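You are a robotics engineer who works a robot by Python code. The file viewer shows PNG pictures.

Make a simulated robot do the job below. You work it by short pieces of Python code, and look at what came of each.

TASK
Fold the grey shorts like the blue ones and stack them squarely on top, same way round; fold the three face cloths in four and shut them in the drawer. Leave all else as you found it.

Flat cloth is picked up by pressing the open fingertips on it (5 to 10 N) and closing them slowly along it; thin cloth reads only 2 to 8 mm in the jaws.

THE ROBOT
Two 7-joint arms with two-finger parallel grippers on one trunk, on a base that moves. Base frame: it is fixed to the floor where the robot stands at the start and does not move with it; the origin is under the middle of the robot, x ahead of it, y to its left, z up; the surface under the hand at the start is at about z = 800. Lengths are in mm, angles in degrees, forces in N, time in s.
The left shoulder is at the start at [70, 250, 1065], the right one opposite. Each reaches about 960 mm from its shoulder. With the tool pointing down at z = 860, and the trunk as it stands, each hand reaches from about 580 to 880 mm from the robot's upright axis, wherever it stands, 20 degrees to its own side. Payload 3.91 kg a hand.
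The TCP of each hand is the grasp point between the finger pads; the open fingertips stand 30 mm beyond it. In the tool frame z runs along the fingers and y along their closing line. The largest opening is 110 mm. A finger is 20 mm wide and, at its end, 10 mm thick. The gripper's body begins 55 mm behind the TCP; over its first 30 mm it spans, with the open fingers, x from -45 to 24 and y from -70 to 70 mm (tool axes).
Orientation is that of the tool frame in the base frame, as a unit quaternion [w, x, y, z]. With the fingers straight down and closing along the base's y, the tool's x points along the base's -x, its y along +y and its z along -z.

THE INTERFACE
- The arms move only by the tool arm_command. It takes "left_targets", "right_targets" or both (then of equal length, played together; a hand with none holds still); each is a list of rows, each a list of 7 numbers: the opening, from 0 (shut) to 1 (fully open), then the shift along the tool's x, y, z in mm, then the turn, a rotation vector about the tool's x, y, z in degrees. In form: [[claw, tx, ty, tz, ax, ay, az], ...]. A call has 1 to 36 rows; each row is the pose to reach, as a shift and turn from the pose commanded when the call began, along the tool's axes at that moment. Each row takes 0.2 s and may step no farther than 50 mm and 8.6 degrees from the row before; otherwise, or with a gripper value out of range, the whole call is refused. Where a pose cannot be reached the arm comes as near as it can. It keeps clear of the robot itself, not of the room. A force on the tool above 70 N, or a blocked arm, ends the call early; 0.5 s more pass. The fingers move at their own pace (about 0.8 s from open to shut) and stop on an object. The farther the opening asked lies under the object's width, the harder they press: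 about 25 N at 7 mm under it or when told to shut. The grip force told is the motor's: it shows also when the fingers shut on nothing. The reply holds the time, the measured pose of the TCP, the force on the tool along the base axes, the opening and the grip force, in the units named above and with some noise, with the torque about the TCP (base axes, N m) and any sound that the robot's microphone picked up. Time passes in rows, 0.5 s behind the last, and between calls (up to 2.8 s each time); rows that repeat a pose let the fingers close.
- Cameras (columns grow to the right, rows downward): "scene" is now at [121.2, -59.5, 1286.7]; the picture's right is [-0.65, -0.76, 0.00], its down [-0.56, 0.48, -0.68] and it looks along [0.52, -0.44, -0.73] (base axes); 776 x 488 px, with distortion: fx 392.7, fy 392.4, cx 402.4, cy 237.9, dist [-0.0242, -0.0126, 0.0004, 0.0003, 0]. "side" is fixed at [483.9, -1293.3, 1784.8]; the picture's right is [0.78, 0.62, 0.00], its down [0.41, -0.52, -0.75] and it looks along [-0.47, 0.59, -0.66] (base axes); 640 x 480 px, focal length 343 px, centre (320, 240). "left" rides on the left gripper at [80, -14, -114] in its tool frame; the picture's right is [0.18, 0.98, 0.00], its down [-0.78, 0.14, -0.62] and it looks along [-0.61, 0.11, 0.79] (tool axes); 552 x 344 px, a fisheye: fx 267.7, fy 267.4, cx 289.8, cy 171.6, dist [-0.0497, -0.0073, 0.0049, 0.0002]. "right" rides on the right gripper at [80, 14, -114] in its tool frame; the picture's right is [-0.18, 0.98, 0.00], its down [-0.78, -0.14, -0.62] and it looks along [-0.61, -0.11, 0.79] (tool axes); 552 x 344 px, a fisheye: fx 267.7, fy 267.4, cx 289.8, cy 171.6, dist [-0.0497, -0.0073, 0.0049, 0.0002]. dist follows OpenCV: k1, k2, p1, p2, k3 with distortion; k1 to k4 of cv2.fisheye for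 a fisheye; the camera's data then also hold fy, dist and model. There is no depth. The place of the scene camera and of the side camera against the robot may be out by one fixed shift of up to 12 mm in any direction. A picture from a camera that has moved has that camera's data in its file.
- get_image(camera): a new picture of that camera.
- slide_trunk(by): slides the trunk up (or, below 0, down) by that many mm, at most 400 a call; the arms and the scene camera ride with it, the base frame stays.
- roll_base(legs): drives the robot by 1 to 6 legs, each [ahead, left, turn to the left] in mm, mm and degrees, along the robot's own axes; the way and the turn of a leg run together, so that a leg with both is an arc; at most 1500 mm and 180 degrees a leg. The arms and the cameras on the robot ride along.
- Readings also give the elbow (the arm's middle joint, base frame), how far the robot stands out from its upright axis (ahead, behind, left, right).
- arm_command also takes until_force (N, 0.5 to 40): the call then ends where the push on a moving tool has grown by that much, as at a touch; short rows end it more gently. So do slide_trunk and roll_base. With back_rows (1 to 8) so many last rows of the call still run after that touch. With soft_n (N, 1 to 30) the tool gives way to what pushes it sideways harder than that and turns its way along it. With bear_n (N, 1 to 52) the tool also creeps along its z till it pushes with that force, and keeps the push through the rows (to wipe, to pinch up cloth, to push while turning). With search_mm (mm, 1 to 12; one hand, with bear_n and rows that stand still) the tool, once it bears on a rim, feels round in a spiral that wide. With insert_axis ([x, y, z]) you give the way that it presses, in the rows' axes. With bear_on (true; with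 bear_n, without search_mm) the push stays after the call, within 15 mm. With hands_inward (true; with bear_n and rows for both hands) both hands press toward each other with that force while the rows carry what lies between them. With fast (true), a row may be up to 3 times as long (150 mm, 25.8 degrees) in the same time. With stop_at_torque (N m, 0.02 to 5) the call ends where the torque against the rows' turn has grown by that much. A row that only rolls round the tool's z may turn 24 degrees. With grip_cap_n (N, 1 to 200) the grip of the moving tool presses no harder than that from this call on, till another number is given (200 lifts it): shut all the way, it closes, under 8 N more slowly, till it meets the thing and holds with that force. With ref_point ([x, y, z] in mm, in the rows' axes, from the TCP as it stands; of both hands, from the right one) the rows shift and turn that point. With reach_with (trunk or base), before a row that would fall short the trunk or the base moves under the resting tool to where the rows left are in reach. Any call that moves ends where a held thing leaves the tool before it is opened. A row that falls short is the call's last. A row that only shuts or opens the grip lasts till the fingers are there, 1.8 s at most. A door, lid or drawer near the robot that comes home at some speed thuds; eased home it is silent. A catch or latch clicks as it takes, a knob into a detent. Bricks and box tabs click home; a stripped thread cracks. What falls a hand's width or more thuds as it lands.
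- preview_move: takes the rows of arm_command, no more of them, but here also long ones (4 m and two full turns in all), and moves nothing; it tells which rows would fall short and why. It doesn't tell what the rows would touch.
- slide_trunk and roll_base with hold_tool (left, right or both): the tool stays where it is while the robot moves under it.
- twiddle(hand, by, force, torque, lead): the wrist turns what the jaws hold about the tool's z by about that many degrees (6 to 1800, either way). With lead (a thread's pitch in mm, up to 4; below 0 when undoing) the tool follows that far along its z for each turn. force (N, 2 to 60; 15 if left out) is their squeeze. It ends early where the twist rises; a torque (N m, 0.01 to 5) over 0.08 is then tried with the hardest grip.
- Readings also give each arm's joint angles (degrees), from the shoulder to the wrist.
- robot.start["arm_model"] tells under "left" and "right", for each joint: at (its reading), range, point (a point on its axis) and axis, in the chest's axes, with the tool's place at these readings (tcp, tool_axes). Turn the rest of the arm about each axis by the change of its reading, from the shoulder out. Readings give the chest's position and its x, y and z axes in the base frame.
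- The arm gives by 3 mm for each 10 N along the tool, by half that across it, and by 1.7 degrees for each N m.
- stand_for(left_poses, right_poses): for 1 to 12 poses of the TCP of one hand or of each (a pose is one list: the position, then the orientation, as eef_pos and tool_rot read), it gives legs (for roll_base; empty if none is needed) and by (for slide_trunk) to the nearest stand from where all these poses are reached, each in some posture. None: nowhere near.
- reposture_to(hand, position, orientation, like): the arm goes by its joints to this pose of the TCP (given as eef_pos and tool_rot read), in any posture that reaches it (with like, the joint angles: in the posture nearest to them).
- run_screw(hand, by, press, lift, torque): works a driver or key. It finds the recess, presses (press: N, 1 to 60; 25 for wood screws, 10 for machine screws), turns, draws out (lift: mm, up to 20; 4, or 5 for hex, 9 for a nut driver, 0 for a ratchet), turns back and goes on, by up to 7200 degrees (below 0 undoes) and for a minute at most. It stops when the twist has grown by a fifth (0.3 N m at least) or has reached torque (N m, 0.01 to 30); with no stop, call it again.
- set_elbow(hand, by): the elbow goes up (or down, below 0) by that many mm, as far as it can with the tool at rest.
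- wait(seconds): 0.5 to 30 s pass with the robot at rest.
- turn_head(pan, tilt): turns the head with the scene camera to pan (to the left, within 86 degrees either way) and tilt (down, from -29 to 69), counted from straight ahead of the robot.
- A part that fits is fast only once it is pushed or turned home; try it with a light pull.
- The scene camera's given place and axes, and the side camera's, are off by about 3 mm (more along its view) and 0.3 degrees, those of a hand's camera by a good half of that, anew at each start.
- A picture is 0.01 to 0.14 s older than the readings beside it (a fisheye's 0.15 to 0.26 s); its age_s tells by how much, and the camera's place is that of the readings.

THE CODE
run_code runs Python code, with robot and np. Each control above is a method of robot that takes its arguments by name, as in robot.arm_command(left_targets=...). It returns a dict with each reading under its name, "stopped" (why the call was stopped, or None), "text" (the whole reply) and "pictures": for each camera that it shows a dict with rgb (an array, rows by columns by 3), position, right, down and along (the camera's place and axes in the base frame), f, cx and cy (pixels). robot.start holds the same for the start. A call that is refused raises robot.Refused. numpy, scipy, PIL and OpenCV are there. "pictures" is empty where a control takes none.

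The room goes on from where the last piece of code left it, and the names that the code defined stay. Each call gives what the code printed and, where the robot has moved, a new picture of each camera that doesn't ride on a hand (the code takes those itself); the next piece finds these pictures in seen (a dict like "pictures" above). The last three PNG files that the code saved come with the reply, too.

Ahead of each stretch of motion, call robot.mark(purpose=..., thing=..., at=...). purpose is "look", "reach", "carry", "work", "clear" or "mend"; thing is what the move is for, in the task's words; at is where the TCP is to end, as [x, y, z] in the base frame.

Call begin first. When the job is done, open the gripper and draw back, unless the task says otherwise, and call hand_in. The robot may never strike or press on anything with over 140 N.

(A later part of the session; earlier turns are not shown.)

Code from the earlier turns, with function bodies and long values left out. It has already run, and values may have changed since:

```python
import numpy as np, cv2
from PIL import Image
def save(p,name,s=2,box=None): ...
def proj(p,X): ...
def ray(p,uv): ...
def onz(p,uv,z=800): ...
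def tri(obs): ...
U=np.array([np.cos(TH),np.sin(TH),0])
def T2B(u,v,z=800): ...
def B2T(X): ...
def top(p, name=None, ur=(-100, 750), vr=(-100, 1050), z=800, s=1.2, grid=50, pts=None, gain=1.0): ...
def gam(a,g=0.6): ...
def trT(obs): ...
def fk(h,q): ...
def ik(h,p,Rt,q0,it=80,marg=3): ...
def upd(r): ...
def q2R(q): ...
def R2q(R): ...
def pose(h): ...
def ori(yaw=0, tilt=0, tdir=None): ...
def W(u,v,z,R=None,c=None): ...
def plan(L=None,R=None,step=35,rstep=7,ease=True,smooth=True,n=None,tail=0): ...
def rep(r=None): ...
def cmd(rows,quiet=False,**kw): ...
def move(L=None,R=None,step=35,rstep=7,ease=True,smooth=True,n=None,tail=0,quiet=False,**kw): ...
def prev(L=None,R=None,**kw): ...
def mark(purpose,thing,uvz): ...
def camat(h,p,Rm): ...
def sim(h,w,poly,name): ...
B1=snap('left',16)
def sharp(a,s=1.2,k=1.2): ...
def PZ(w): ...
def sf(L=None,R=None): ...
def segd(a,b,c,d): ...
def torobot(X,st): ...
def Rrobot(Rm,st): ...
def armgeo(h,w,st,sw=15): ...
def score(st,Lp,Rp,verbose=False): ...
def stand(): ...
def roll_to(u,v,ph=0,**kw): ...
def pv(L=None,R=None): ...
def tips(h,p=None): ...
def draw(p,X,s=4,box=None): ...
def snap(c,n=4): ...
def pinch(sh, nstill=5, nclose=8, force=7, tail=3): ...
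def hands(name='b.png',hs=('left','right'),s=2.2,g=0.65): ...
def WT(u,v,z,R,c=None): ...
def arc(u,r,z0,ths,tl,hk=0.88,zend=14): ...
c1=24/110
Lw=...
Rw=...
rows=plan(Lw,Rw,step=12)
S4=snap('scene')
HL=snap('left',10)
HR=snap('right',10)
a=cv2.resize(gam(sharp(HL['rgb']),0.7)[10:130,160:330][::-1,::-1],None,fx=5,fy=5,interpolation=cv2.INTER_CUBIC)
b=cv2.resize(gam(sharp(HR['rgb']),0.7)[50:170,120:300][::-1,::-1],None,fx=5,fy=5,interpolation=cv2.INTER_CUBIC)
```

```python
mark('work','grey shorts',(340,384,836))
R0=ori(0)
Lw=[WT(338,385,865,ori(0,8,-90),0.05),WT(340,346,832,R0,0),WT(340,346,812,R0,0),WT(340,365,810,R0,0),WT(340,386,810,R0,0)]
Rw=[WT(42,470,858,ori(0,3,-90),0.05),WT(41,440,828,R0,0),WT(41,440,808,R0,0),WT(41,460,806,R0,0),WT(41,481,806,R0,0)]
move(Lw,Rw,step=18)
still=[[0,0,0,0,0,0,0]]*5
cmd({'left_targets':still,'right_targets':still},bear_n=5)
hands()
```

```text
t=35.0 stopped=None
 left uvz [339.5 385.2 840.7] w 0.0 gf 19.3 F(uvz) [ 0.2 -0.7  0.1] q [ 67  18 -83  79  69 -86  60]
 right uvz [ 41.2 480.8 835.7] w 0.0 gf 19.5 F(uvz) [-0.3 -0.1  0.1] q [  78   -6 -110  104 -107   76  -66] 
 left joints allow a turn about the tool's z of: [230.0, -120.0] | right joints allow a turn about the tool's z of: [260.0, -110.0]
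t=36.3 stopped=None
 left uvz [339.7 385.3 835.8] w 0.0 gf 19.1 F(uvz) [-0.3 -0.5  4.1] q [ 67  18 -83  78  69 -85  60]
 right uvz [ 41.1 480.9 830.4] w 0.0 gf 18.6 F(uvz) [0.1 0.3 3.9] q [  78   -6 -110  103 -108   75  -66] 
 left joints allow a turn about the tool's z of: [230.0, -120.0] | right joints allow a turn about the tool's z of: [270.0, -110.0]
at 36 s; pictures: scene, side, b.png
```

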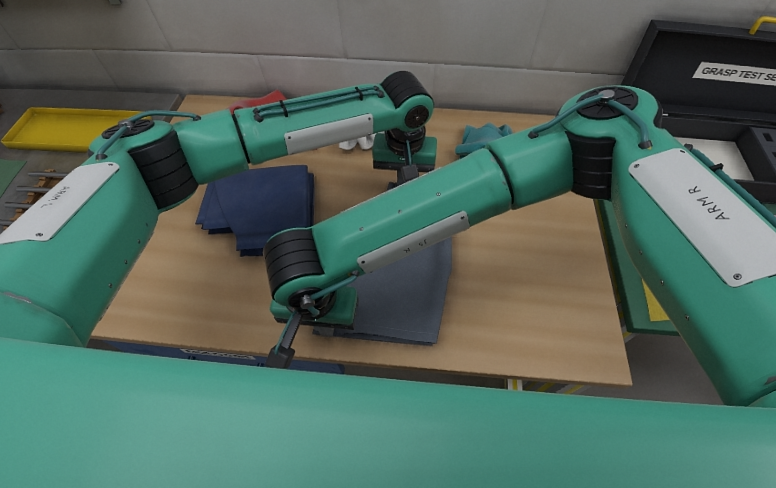

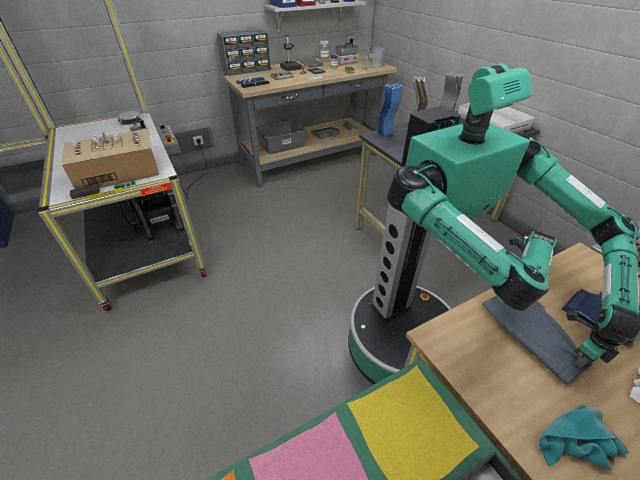

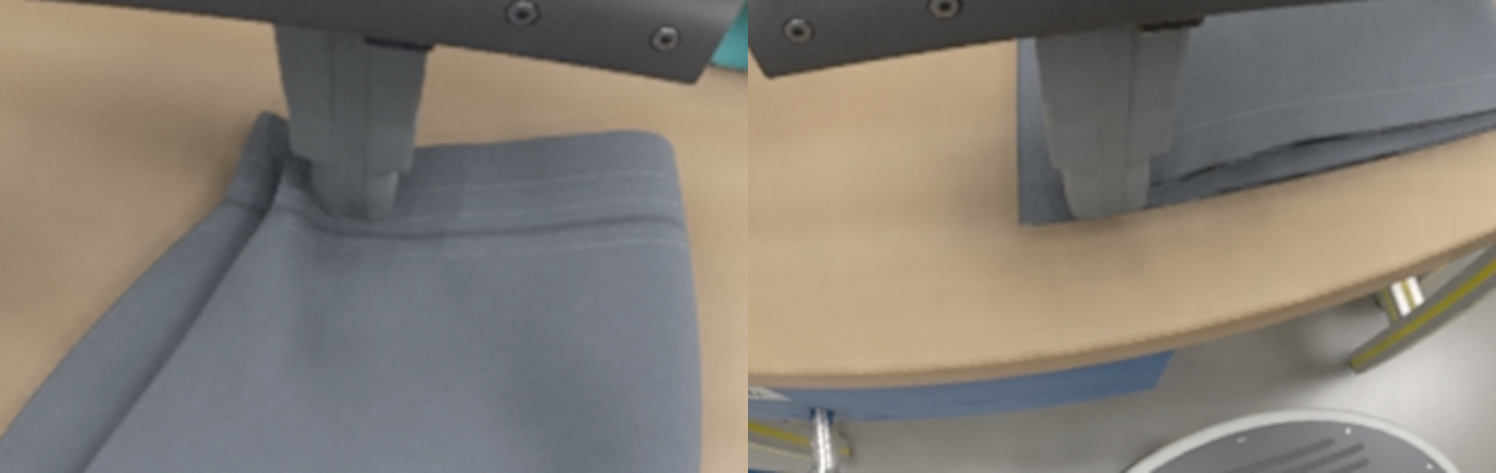

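```python
mark('reach','grey shorts',(335,352,880))
c2=52/110
move(L=[W(340,385,865,ori(-5),0.1),W(336,365,890,ori(-55),0.35),W(335,352,880,ori(-90),c2)],
     R=[W(42,478,875,ori(0),0.0),W(70,280,930,ori(-10),0.2),W(110,60,930,ori(-20),0.4)],step=40,rstep=8)
S5=snap('scene');top(S5,'t1.png',ur=(-20,440),vr=(240,820),z=806,s=2,grid=20,gain=1.4)
HL=snap('left');top(HL,'t2.png',ur=(220,440),vr=(240,460),z=806,s=3.5,grid=10,gain=1.3)
```

```text
t=40.8 stopped=None
 left uvz [334.5 353.  878. ] w 51.9 gf 0.1 F(uvz) [ 0.6  0.1 -0.9] q [ 75  16 -89  80  76 -84 -26]
 right uvz [112.6  60.8 927.7] w 43.7 gf 0.3 F(uvz) [-0.   0.1 -0.2] q [  93   65 -111  133 -102   75  -91] 
 left joints allow a turn about the tool's z of: [140.0, -220.0] | right joints allow a turn about the tool's z of: [260.0, -80.0]
at 41 s; pictures: scene, side, t1.png, t2.png
```

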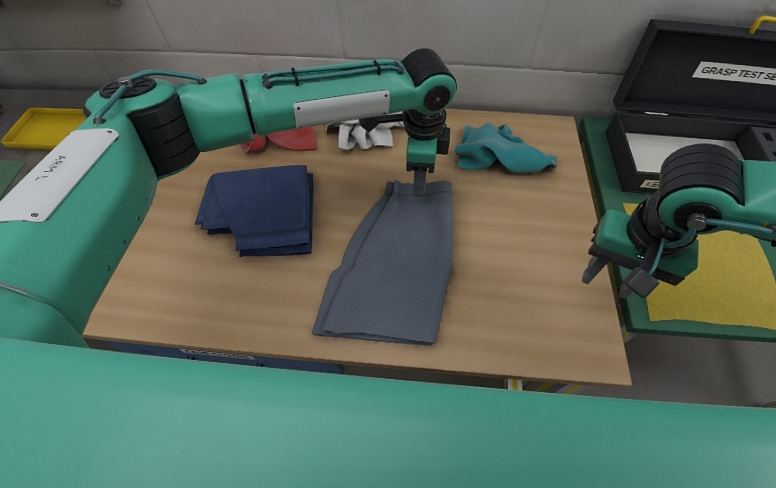

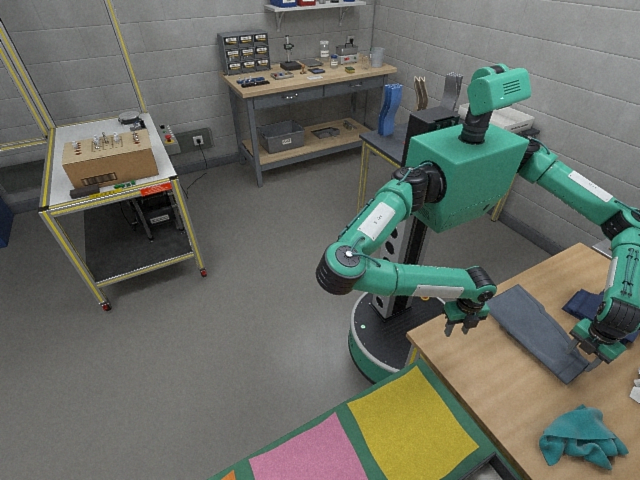

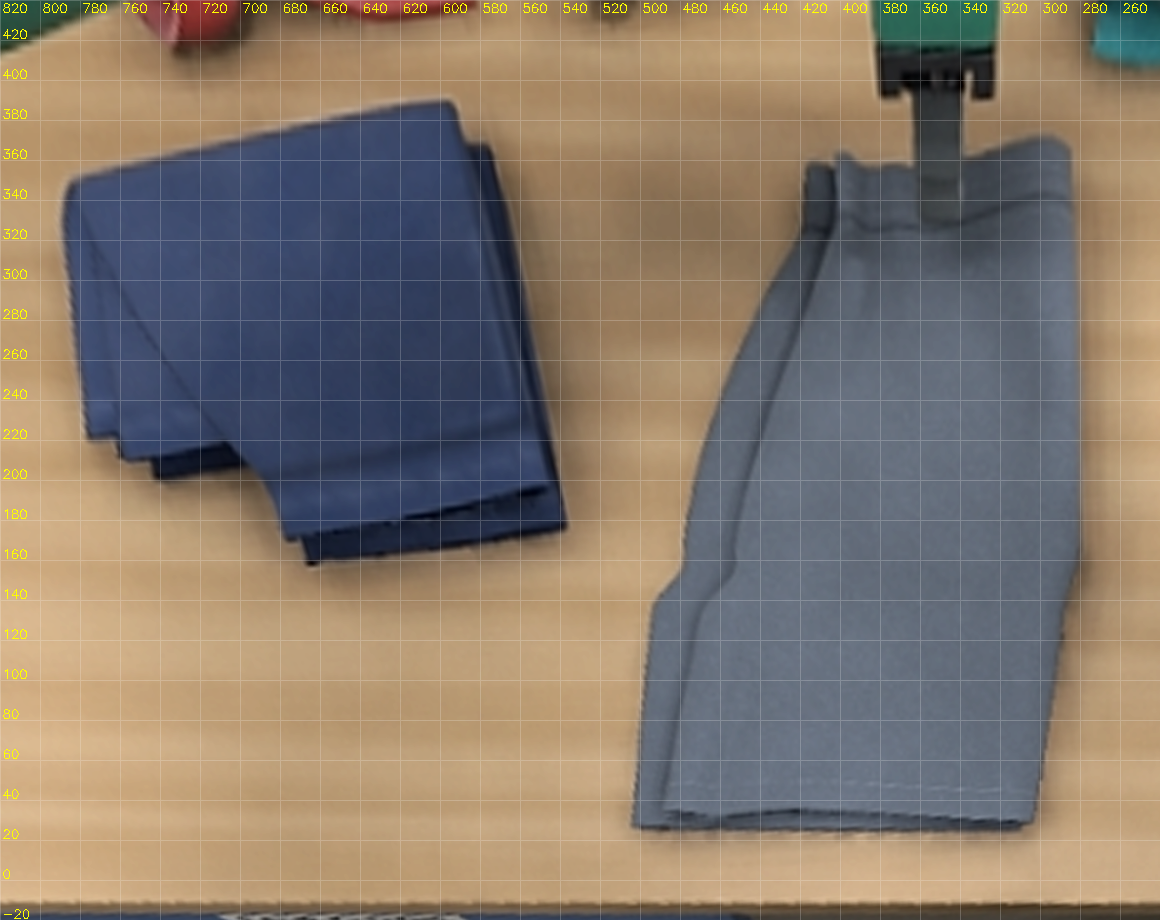

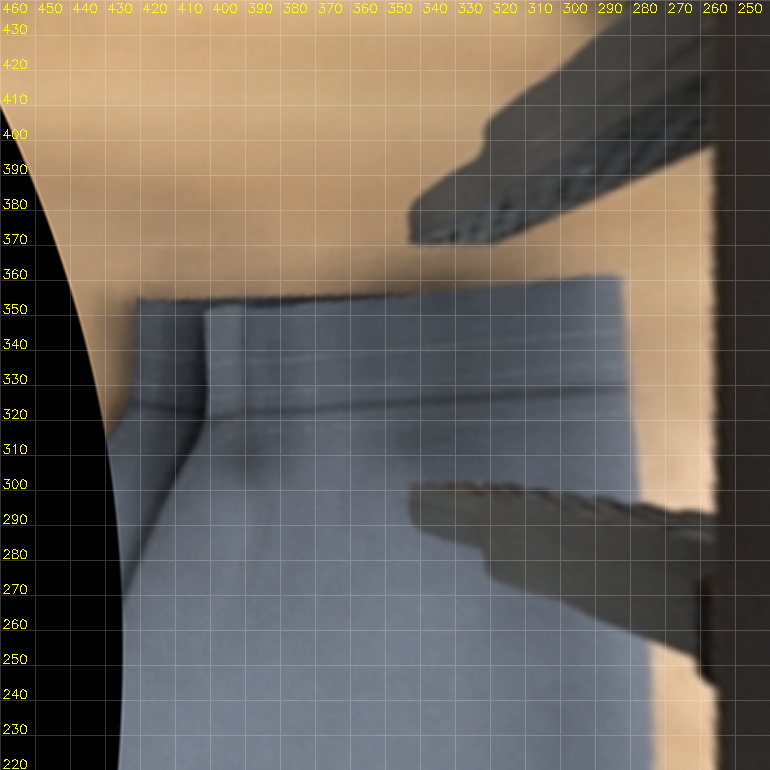

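```python
def tri2(items):
    return trT([(p,proj(p,T2B(u,v,z))[0]) for p,(u,v,z) in items])
for nm,a,b in[('waistR',(195,547),(197,544)),('waistL',(171,678),(171,678)),('farR',(389,593),(397,595)),('farL',(347,788),(352,787)),('botR',(177,537),(174,537)),('botL',(159,667),(155,661)),('botfarR',(367,576),(359,573))]:
    print(nm,tri2([(S5,(*a,806)),(B1,(*b,812))]))
print(B2T(S5['position']),B2T(B1['position']))
```

```text
waistR (array([180.7, 539.2, 830.7]), array([0.6, 0.6]))
waistL (array([164.7, 670.6, 819.3]), array([1., 1.]))
farR (array([373.6, 587.5, 823.3]), array([1.5, 1.5]))
farL (array([338. , 777.1, 818.9]), array([2.4, 2.4]))
botR (array([177.7, 537.6, 805.8]), array([0.7, 0.7]))
botL (array([159.7, 667.8, 804.5]), array([0.1, 0.1]))
botfarR (array([364.1, 574.4, 809.3]), array([0.3, 0.3]))
[-172.03050382  337.53824909 1422.7       ] [ 50.50117152 504.59873333 984.7       ]
at 41 s; pictures: none, as the robot has not moved
```

```python
BA=np.radians(11);B0=np.array([180,541.])
def BL(a,b): return B0+a*np.array([np.cos(BA),np.sin(BA)])+b*np.array([-np.sin(BA),np.cos(BA)])
def WB(a,b,z,tilt=0,c=0,yaw=0):
    u,v=BL(a,b);return WT(u,v,z,ori(-79+yaw,tilt,11),c)
pv(L=[WT(300,370,1160,ori(-90)),WB(60,90,1150),WB(200,90,990),WB(45,90,845,45)])
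Rp=ori(-90,6,180)
move(L=[WT(334,369,816,Rp,c2)],step=15,quiet=True)
move(L=[WT(334,369,796,Rp,c2)],ease=False,step=3,until_force=3)
mark('work','grey shorts',(313,369,836))
pinch({'left':-21*U},nstill=4,nclose=9,force=8)
hands(hs=('left',),s=3)
```

```text
every row is in reach
t=43.9 stopped=stopped in row 7 (left hand): the force on the tool changed by as much as was asked; the commanded pose now lies on the row's line, as far along as the tool got
 left uvz [337.6 368.9 833.9] w 51.9 gf 0.2 F(uvz) [ 0.5 -0.1  0.3] q [ 71  15 -89  73  78 -84 -32]
 right uvz [112.4  60.7 927.3] w 43.7 gf 0.0 F(uvz) [ 0.2  0.1 -0.2] q [  92   65 -111  133 -102   75  -91] 
 left joints allow a turn about the tool's z of: [140.0, -210.0] | stopped in row 7 (left hand): the force on the tool changed by as much as was asked; the commanded pose now lies on the row's line, as far along as the tool got
t=47.2 stopped=None
 left uvz [317.1 368.4 833.1] w 14.5 gf 23.1 F(uvz) [2.7 0.2 7.9] q [ 70  17 -89  77  77 -84 -29]
 right uvz [112.2  60.7 927.5] w 43.7 gf 0.1 F(uvz) [ 0.1  0.1 -0.3] q [  92   65 -111  133 -102   75  -91] 
 left joints allow a turn about the tool's z of: [140.0, -220.0]
at 47 s; pictures: scene, side, b.png
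```

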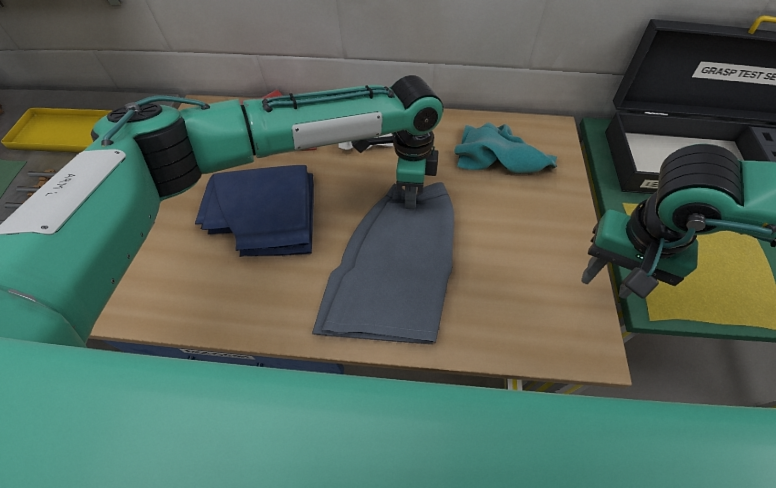

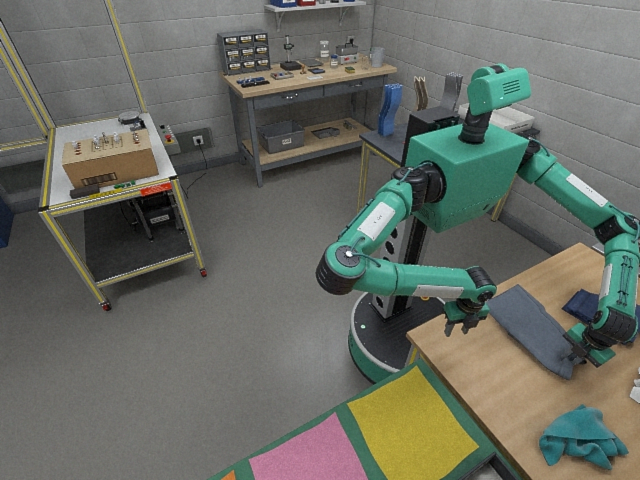

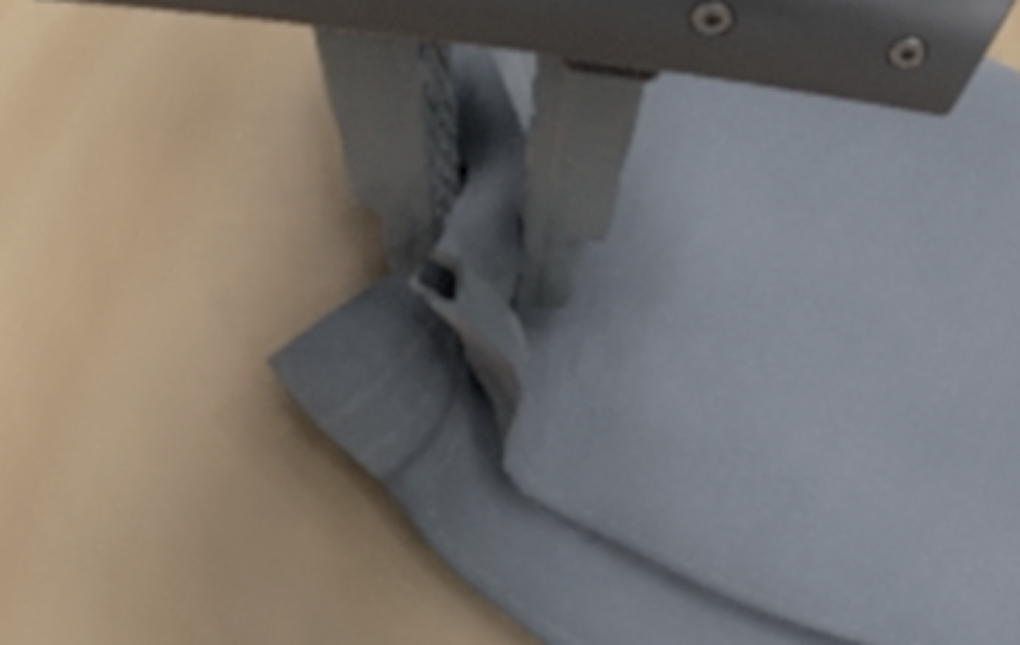

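```python
u_,v_=BL(62,90)
mark('carry','grey shorts',(u_,v_,1170))
move(L=[WT(300,369,850,ori(-90,4,180),0),WT(240,372,985,ori(-90),0),WT(190,385,1100,ori(-90),0),WT(200,470,1150,ori(-86),0),WB(62,90,1140)],step=30,tail=3)
S6=snap('scene');save(gam(S6['rgb'],0.6),'a.png',3,(100,0,450,330))
save(gam(snap('side')['rgb'],0.6),'c.png',5,(500,180,640,370))
hands(hs=('left',),s=3)
```

```text
t=52.9 stopped=None
 left uvz [ 221.3  641.5 1166.2] w 14.1 gf 22.9 F(uvz) [-0.   0.1 -1. ] q [ 101   59  -82  112  102 -104  -24]
 right uvz [112.4  61.6 927.7] w 43.7 gf 0.0 F(uvz) [-0.1 -0.  -0.3] q [  92   65 -111  133 -102   75  -91] 
 left joints allow a turn about the tool's z of: [140.0, -200.0]
at 54 s; pictures: scene, side, a.png, c.png, b.png
```

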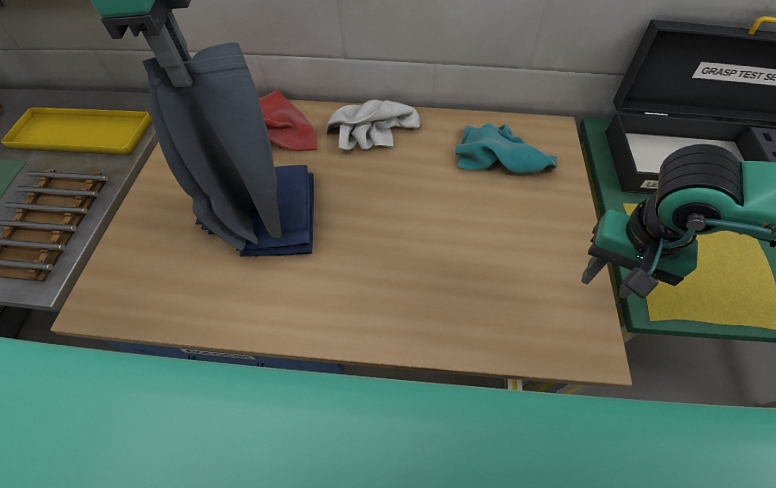

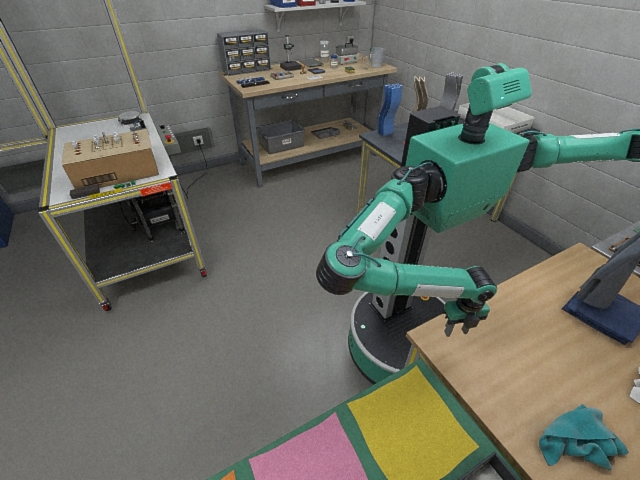

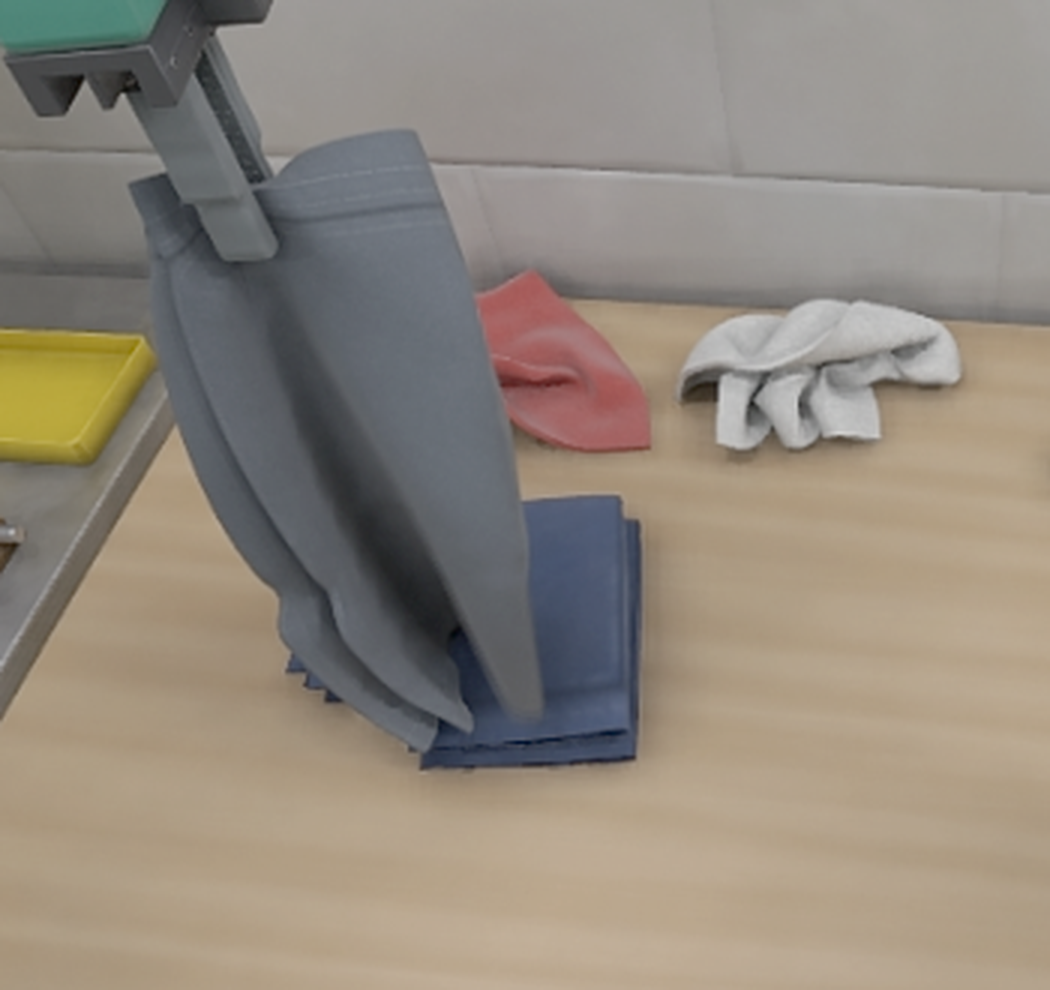

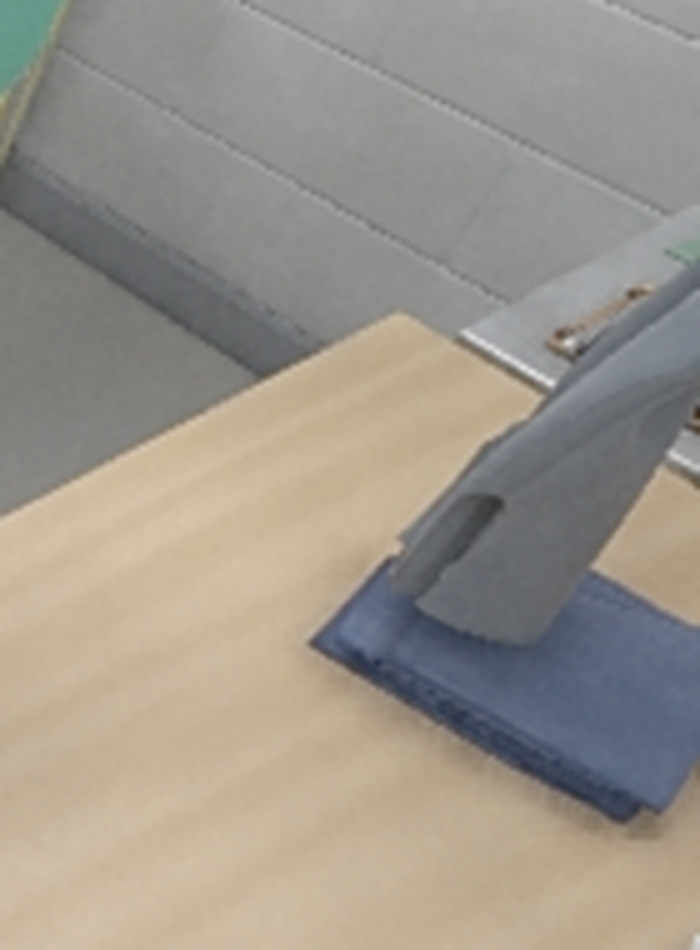

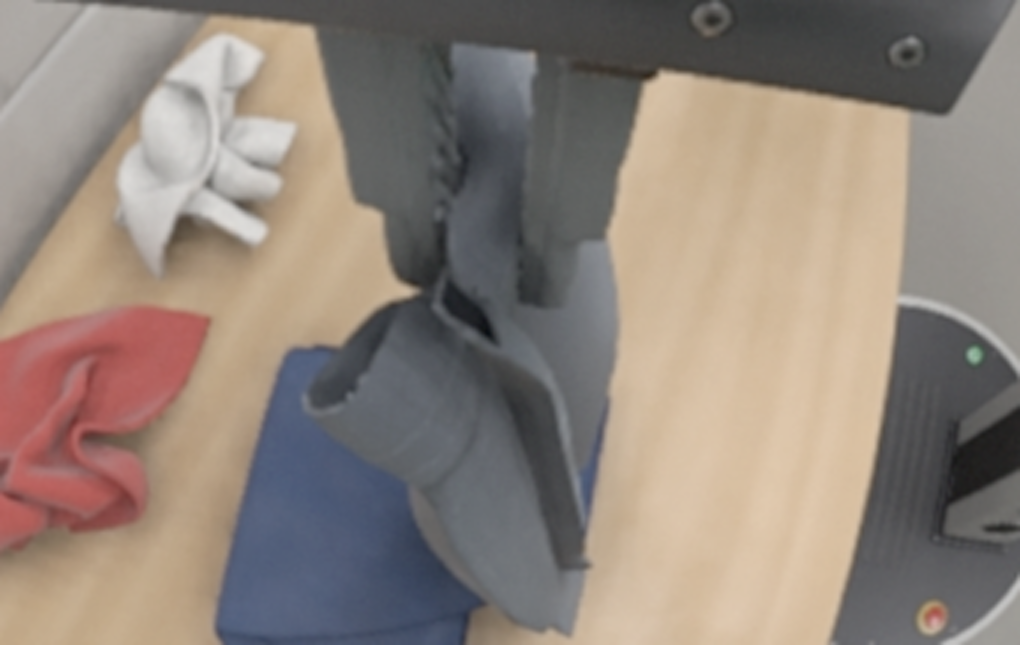

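```python
def T2BL(q):
    q=np.atleast_2d(q);d=q[:,:2]-B0
    return np.round(np.c_[d@[np.cos(BA),np.sin(BA)],d@[-np.sin(BA),np.cos(BA)],q[:,2]],0)
SD=snap('side')
for nm,a,b in[('outer low',(244,250),(579.5,287.5)),('inner top',(278,239.5),(579,297.5))]:
    X,e=trT([(S6,a),(SD,b)]);print(nm,T2BL(X),e)
for z in(850,865): print(z,T2BL(B2T(onz(SD,[(606,308.6),(583.5,301),(595,307)],z))))
print(T2BL(B2T(onz(S6,[(244,250),(257,243),(278,239.5),(251,211)],860))))
print('side check blue',T2BL(B2T(onz(SD,[(562,308.5)],805))),T2BL(B2T(onz(SD,[(632,342.5)],823))))
```

```text
outer low [[  5. 115. 828.]] [4.4 4.4]
inner top [[ 21.  56. 831.]] [6.8 6.8]
850 [[104.  59. 850.]
 [ 42.  36. 850.]
 [ 77.  38. 850.]]
865 [[103.  40. 865.]
 [ 42.  17. 865.]
 [ 77.  19. 865.]]
[[-21.  99. 860.]
 [ -9.  78. 860.]
 [ -5.  43. 860.]
 [ 61.  95. 860.]]
side check blue [[  7.  -2. 805.]] [[207.   8. 823.]]
at 54 s; pictures: none, as the robot has not moved
```

```python
move(L=[WB(22,92,1140),WB(30,92,1116),WB(125,92,1092),WB(205,92,1040)],step=25,tail=2)
def look3(box=(100,0,450,330),g=0.6,h='left'):
    global S6,SD
    S6=snap('scene');save(gam(S6['rgb'],g),'a.png',3,box)
    SD=snap('side');save(gam(SD['rgb'],g),'c.png',5,(500,200,640,370))
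    hands(hs=(h,),s=3)
look3()
```

```text
t=56.9 stopped=None
 left uvz [ 363.4  669.3 1070.2] w 14.1 gf 22.6 F(uvz) [ 0.2  0.1 -1. ] q [ 91  49 -86  86  91 -95 -42]
 right uvz [112.3  61.5 927.7] w 43.7 gf 0.1 F(uvz) [ 0.1  0.  -0.3] q [  92   64 -111  132 -103   75  -91] 
 left joints allow a turn about the tool's z of: [130.0, -210.0]
at 57 s; pictures: scene, side, a.png, c.png, b.png
```

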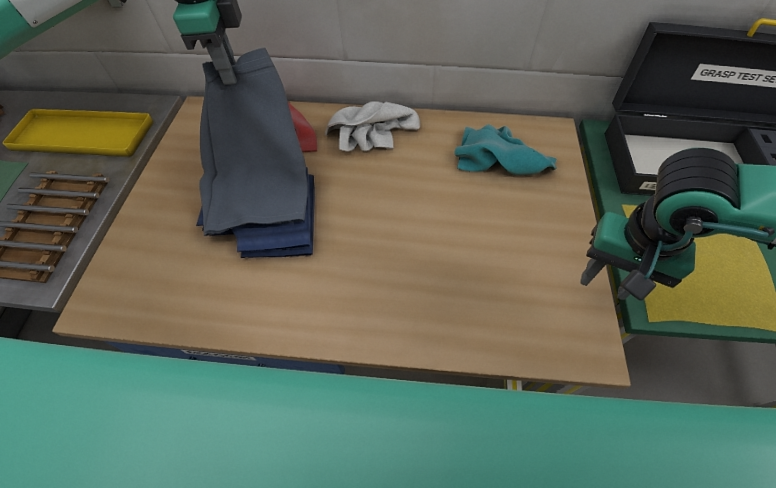

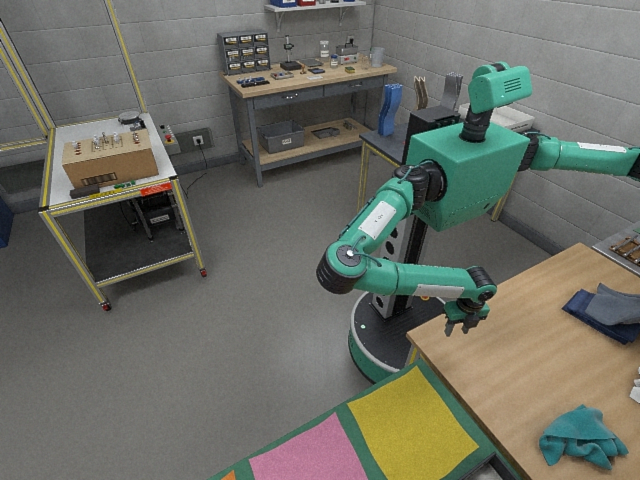

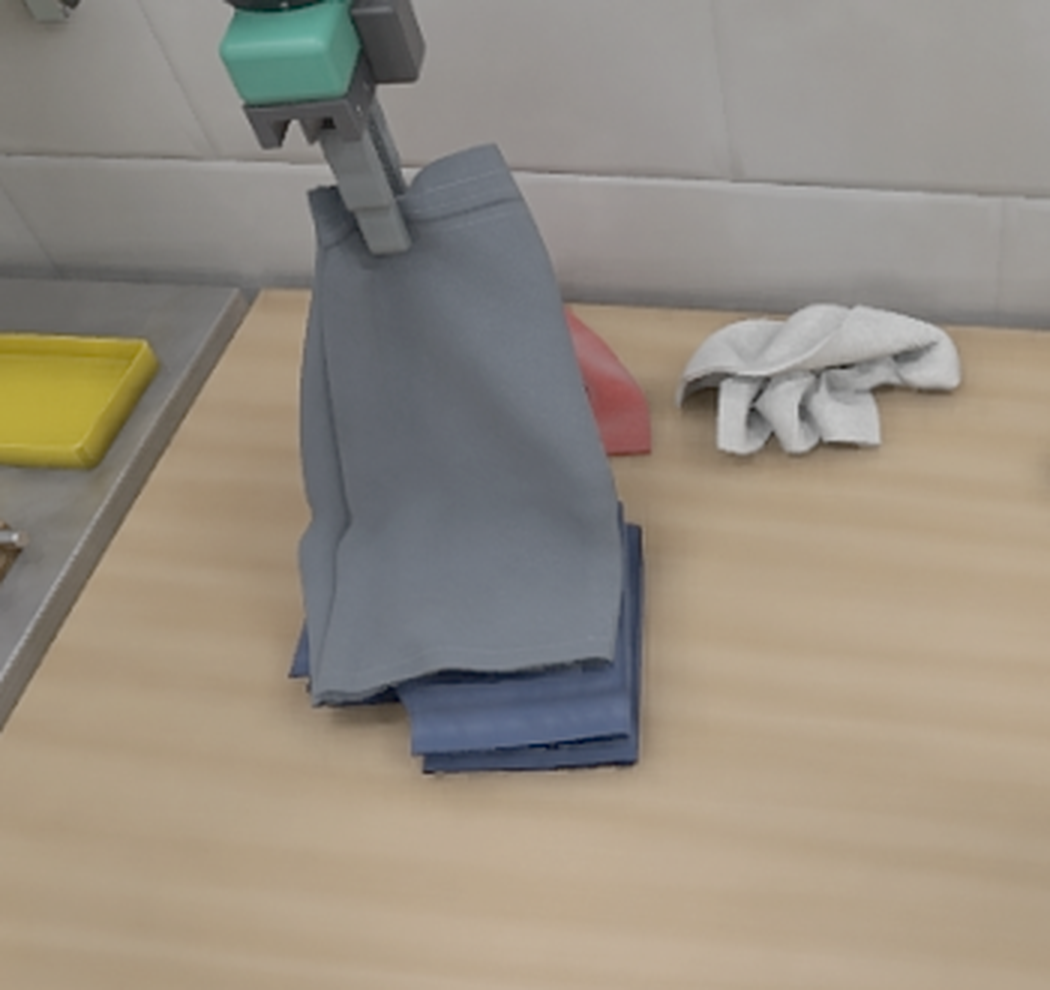

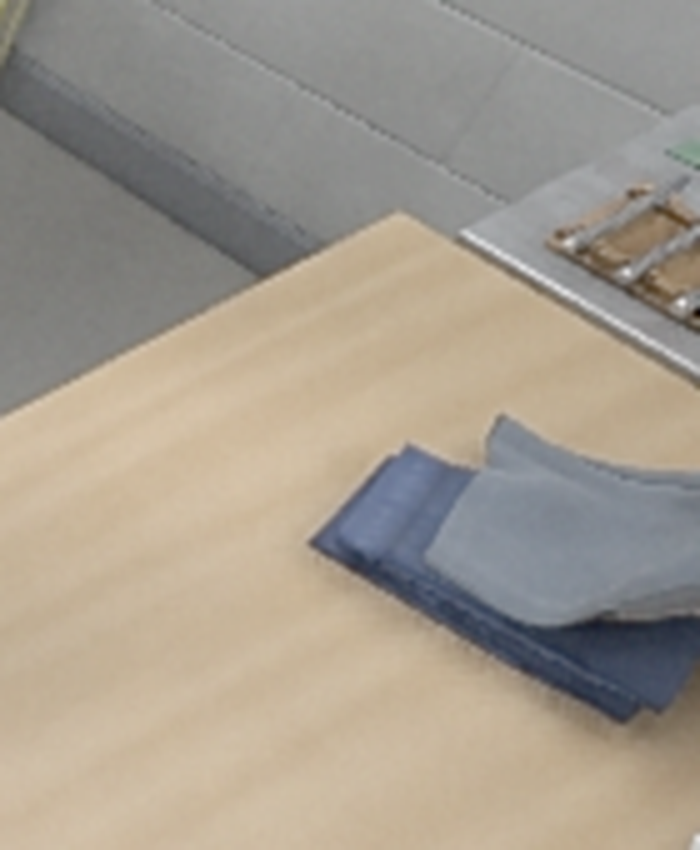

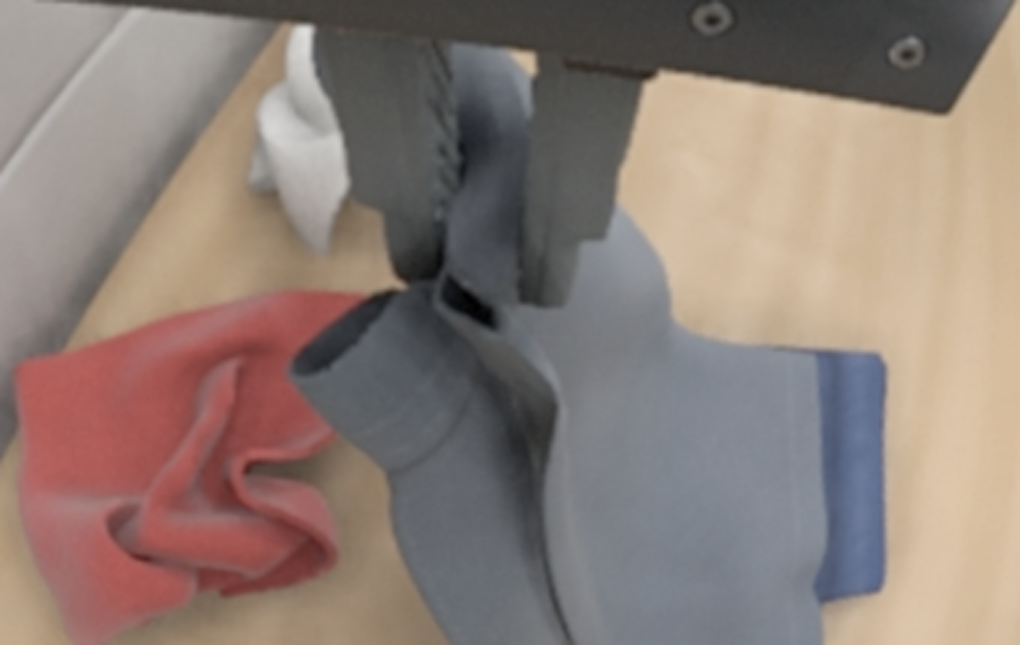

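```python
blueTop=[(181,539),(374,587),(338,777),(212,769),(205,700),(165,671)]
a=top(S6,None,ur=(130,430),vr=(500,820),z=830,s=2.5,grid=20,gain=1.5,pts=blueTop)
b=top(HL,None,ur=(130,430),vr=(500,820),z=830,s=2.5,grid=20,gain=1.2,pts=blueTop)
Image.fromarray(np.hstack([a,b])).save('t1.png')
for nm,a,b in[('outer',(100+313/3,697/3),(500+500/5,200+414/5)),('inner',(100+613/3,660/3),(500+424/5,200+556/5))]:
    X,e=trT([(S6,a),(SD,b)]);print(nm,X,T2BL(X),e)
```

```text
outer [188.7 734.8 836.7] [[ 46. 189. 837.]] [2. 2.]
inner [237.  561.6 832. ] [[ 60.   9. 832.]] [4.2 4.2]
at 57 s; pictures: t1.png
```

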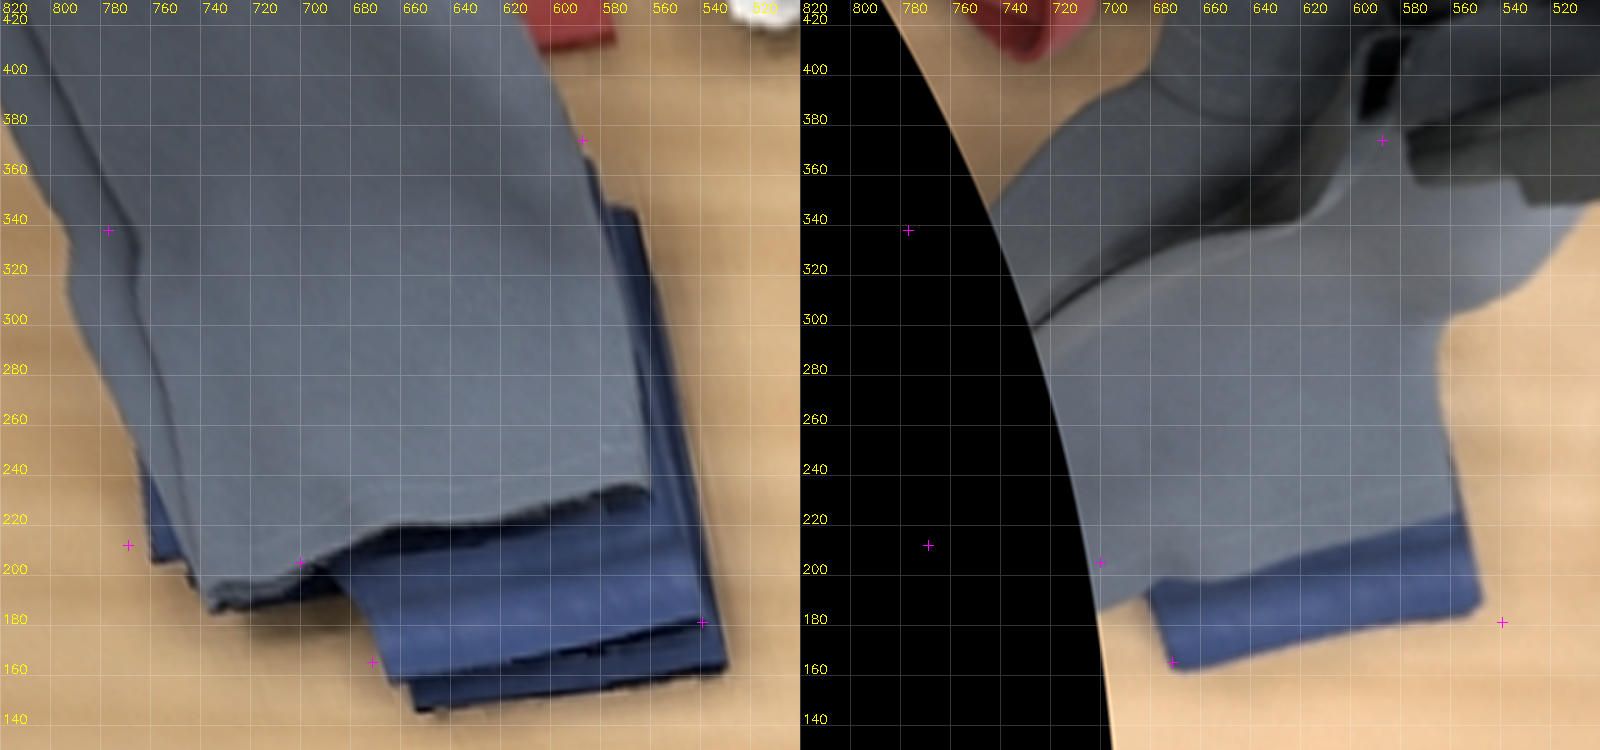

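```python
u_,v_=BL(32,91)
mark('work','grey shorts',(u_,v_,880))
Lw=[WB(245,112,1012),WB(262,116,988),WB(238,108,966,3),WB(195,102,964,12),WB(140,96,948,24),WB(92,92,912,36),WB(54,90,862,45)]
rows=plan(Lw,None,step=22,tail=2);print(robot.preview_move(**rows)['text'])
cmd(rows)
look3((130,100,400,300))
```

```text
every row is in reach
t=61.3 stopped=None
 left uvz [194.8 636.2 883.3] w 14.3 gf 23.1 F(uvz) [ 0.3  0.5 -0.5] q [  63   65 -100  132   11  -74    8]
 right uvz [112.3  61.5 927.6] w 43.7 gf 0.1 F(uvz) [-0.1  0.1 -0.1] q [  92   64 -111  132 -103   75  -91] 
 left joints allow a turn about the tool's z of: [200.0, -260.0]
at 61 s; pictures: scene, side, a.png, c.png, b.png
```

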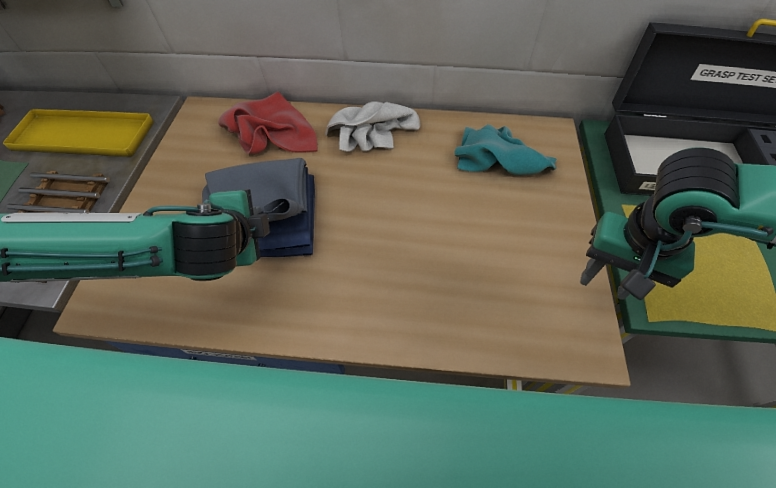

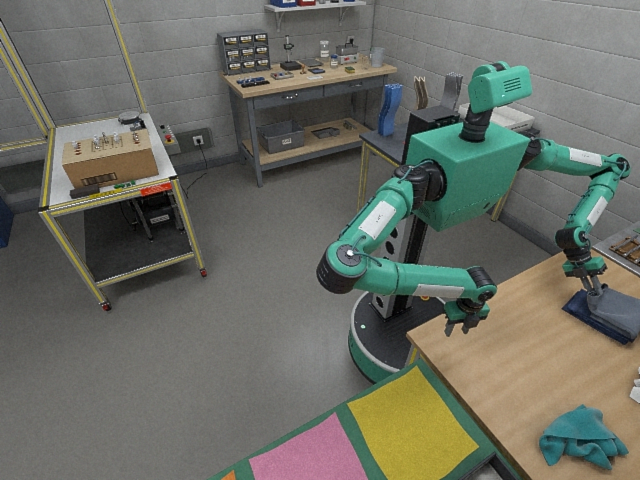

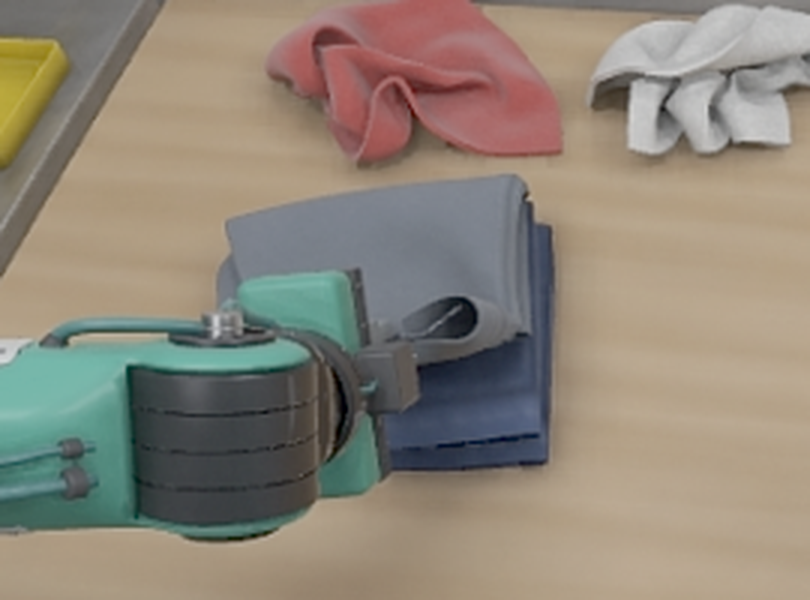

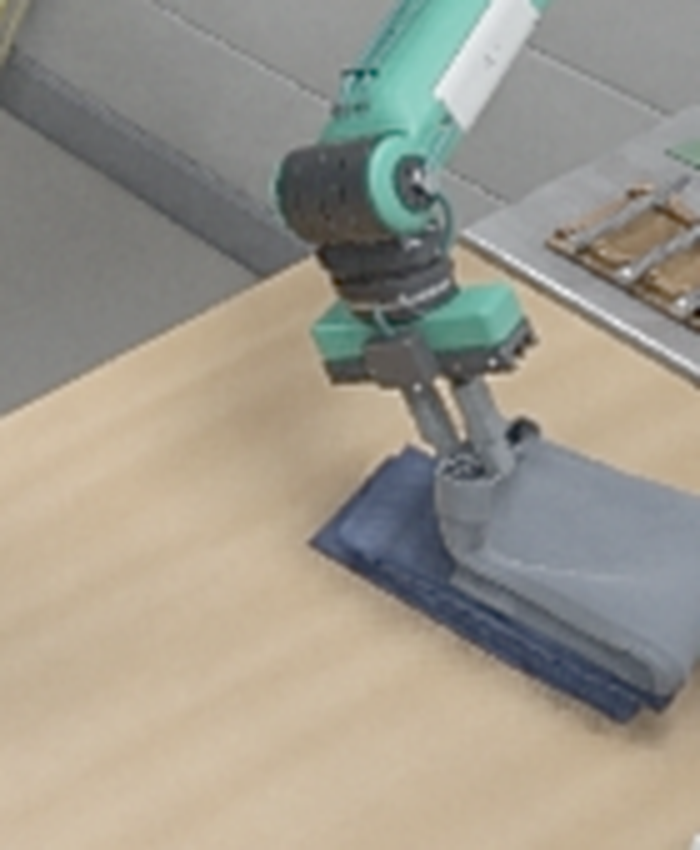

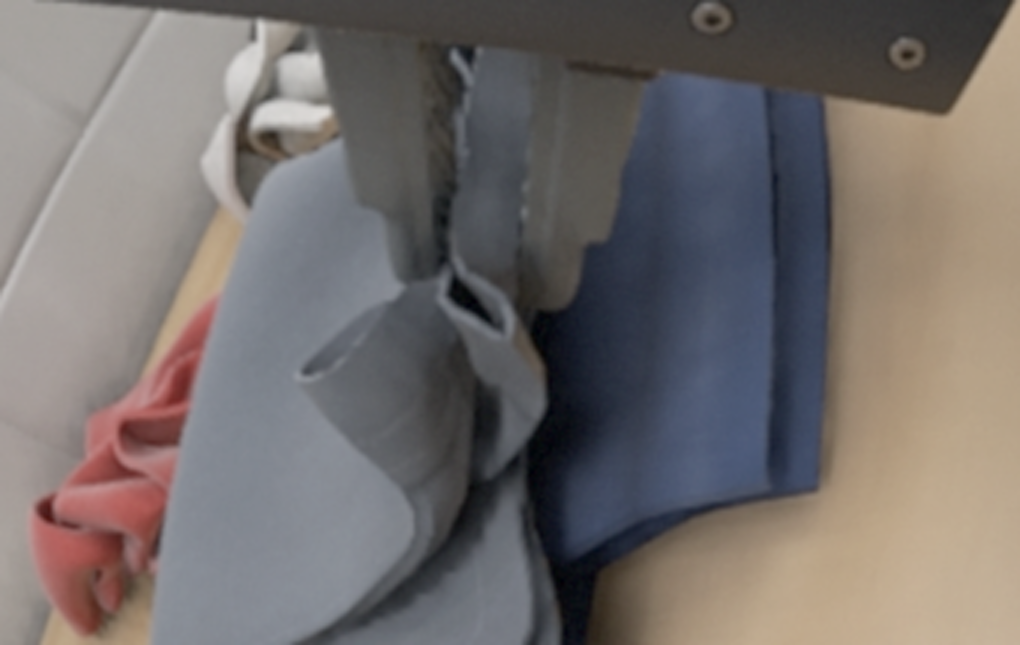

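```python
for nm,a,b in[('farR',(130+520/3,100+180/3),(500+683/5,200+668/5))]:
    X,e=trT([(S6,a),(SD,b)]);print(nm,X,T2BL(X),e)
c3=38/110
Lw=[WB(50,90,862,44,0.13),WB(46,90,864,40,c3),WB(28,90,856,28,c3),WB(10,89,848,14,c3),WB(-3,88,844,4,c3)]
move(L=Lw,step=12,tail=1)
look3((130,100,400,300))
```

```text
farR [370.7 591.3 852.6] [[197.  13. 853.]] [6.1 6.1]
t=63.5 stopped=None
 left uvz [158.2 626.  874.4] w 38.2 gf 0.0 F(uvz) [0.1 0.1 0. ] q [ 72  64 -96 124  66 -75 -15]
 right uvz [112.3  61.5 927.7] w 43.7 gf 0.0 F(uvz) [ 0.1 -0.1 -0.3] q [  92   64 -111  132 -103   75  -91] 
 left joints allow a turn about the tool's z of: [160.0, -190.0]
at 64 s; pictures: scene, side, a.png, c.png, b.png
```

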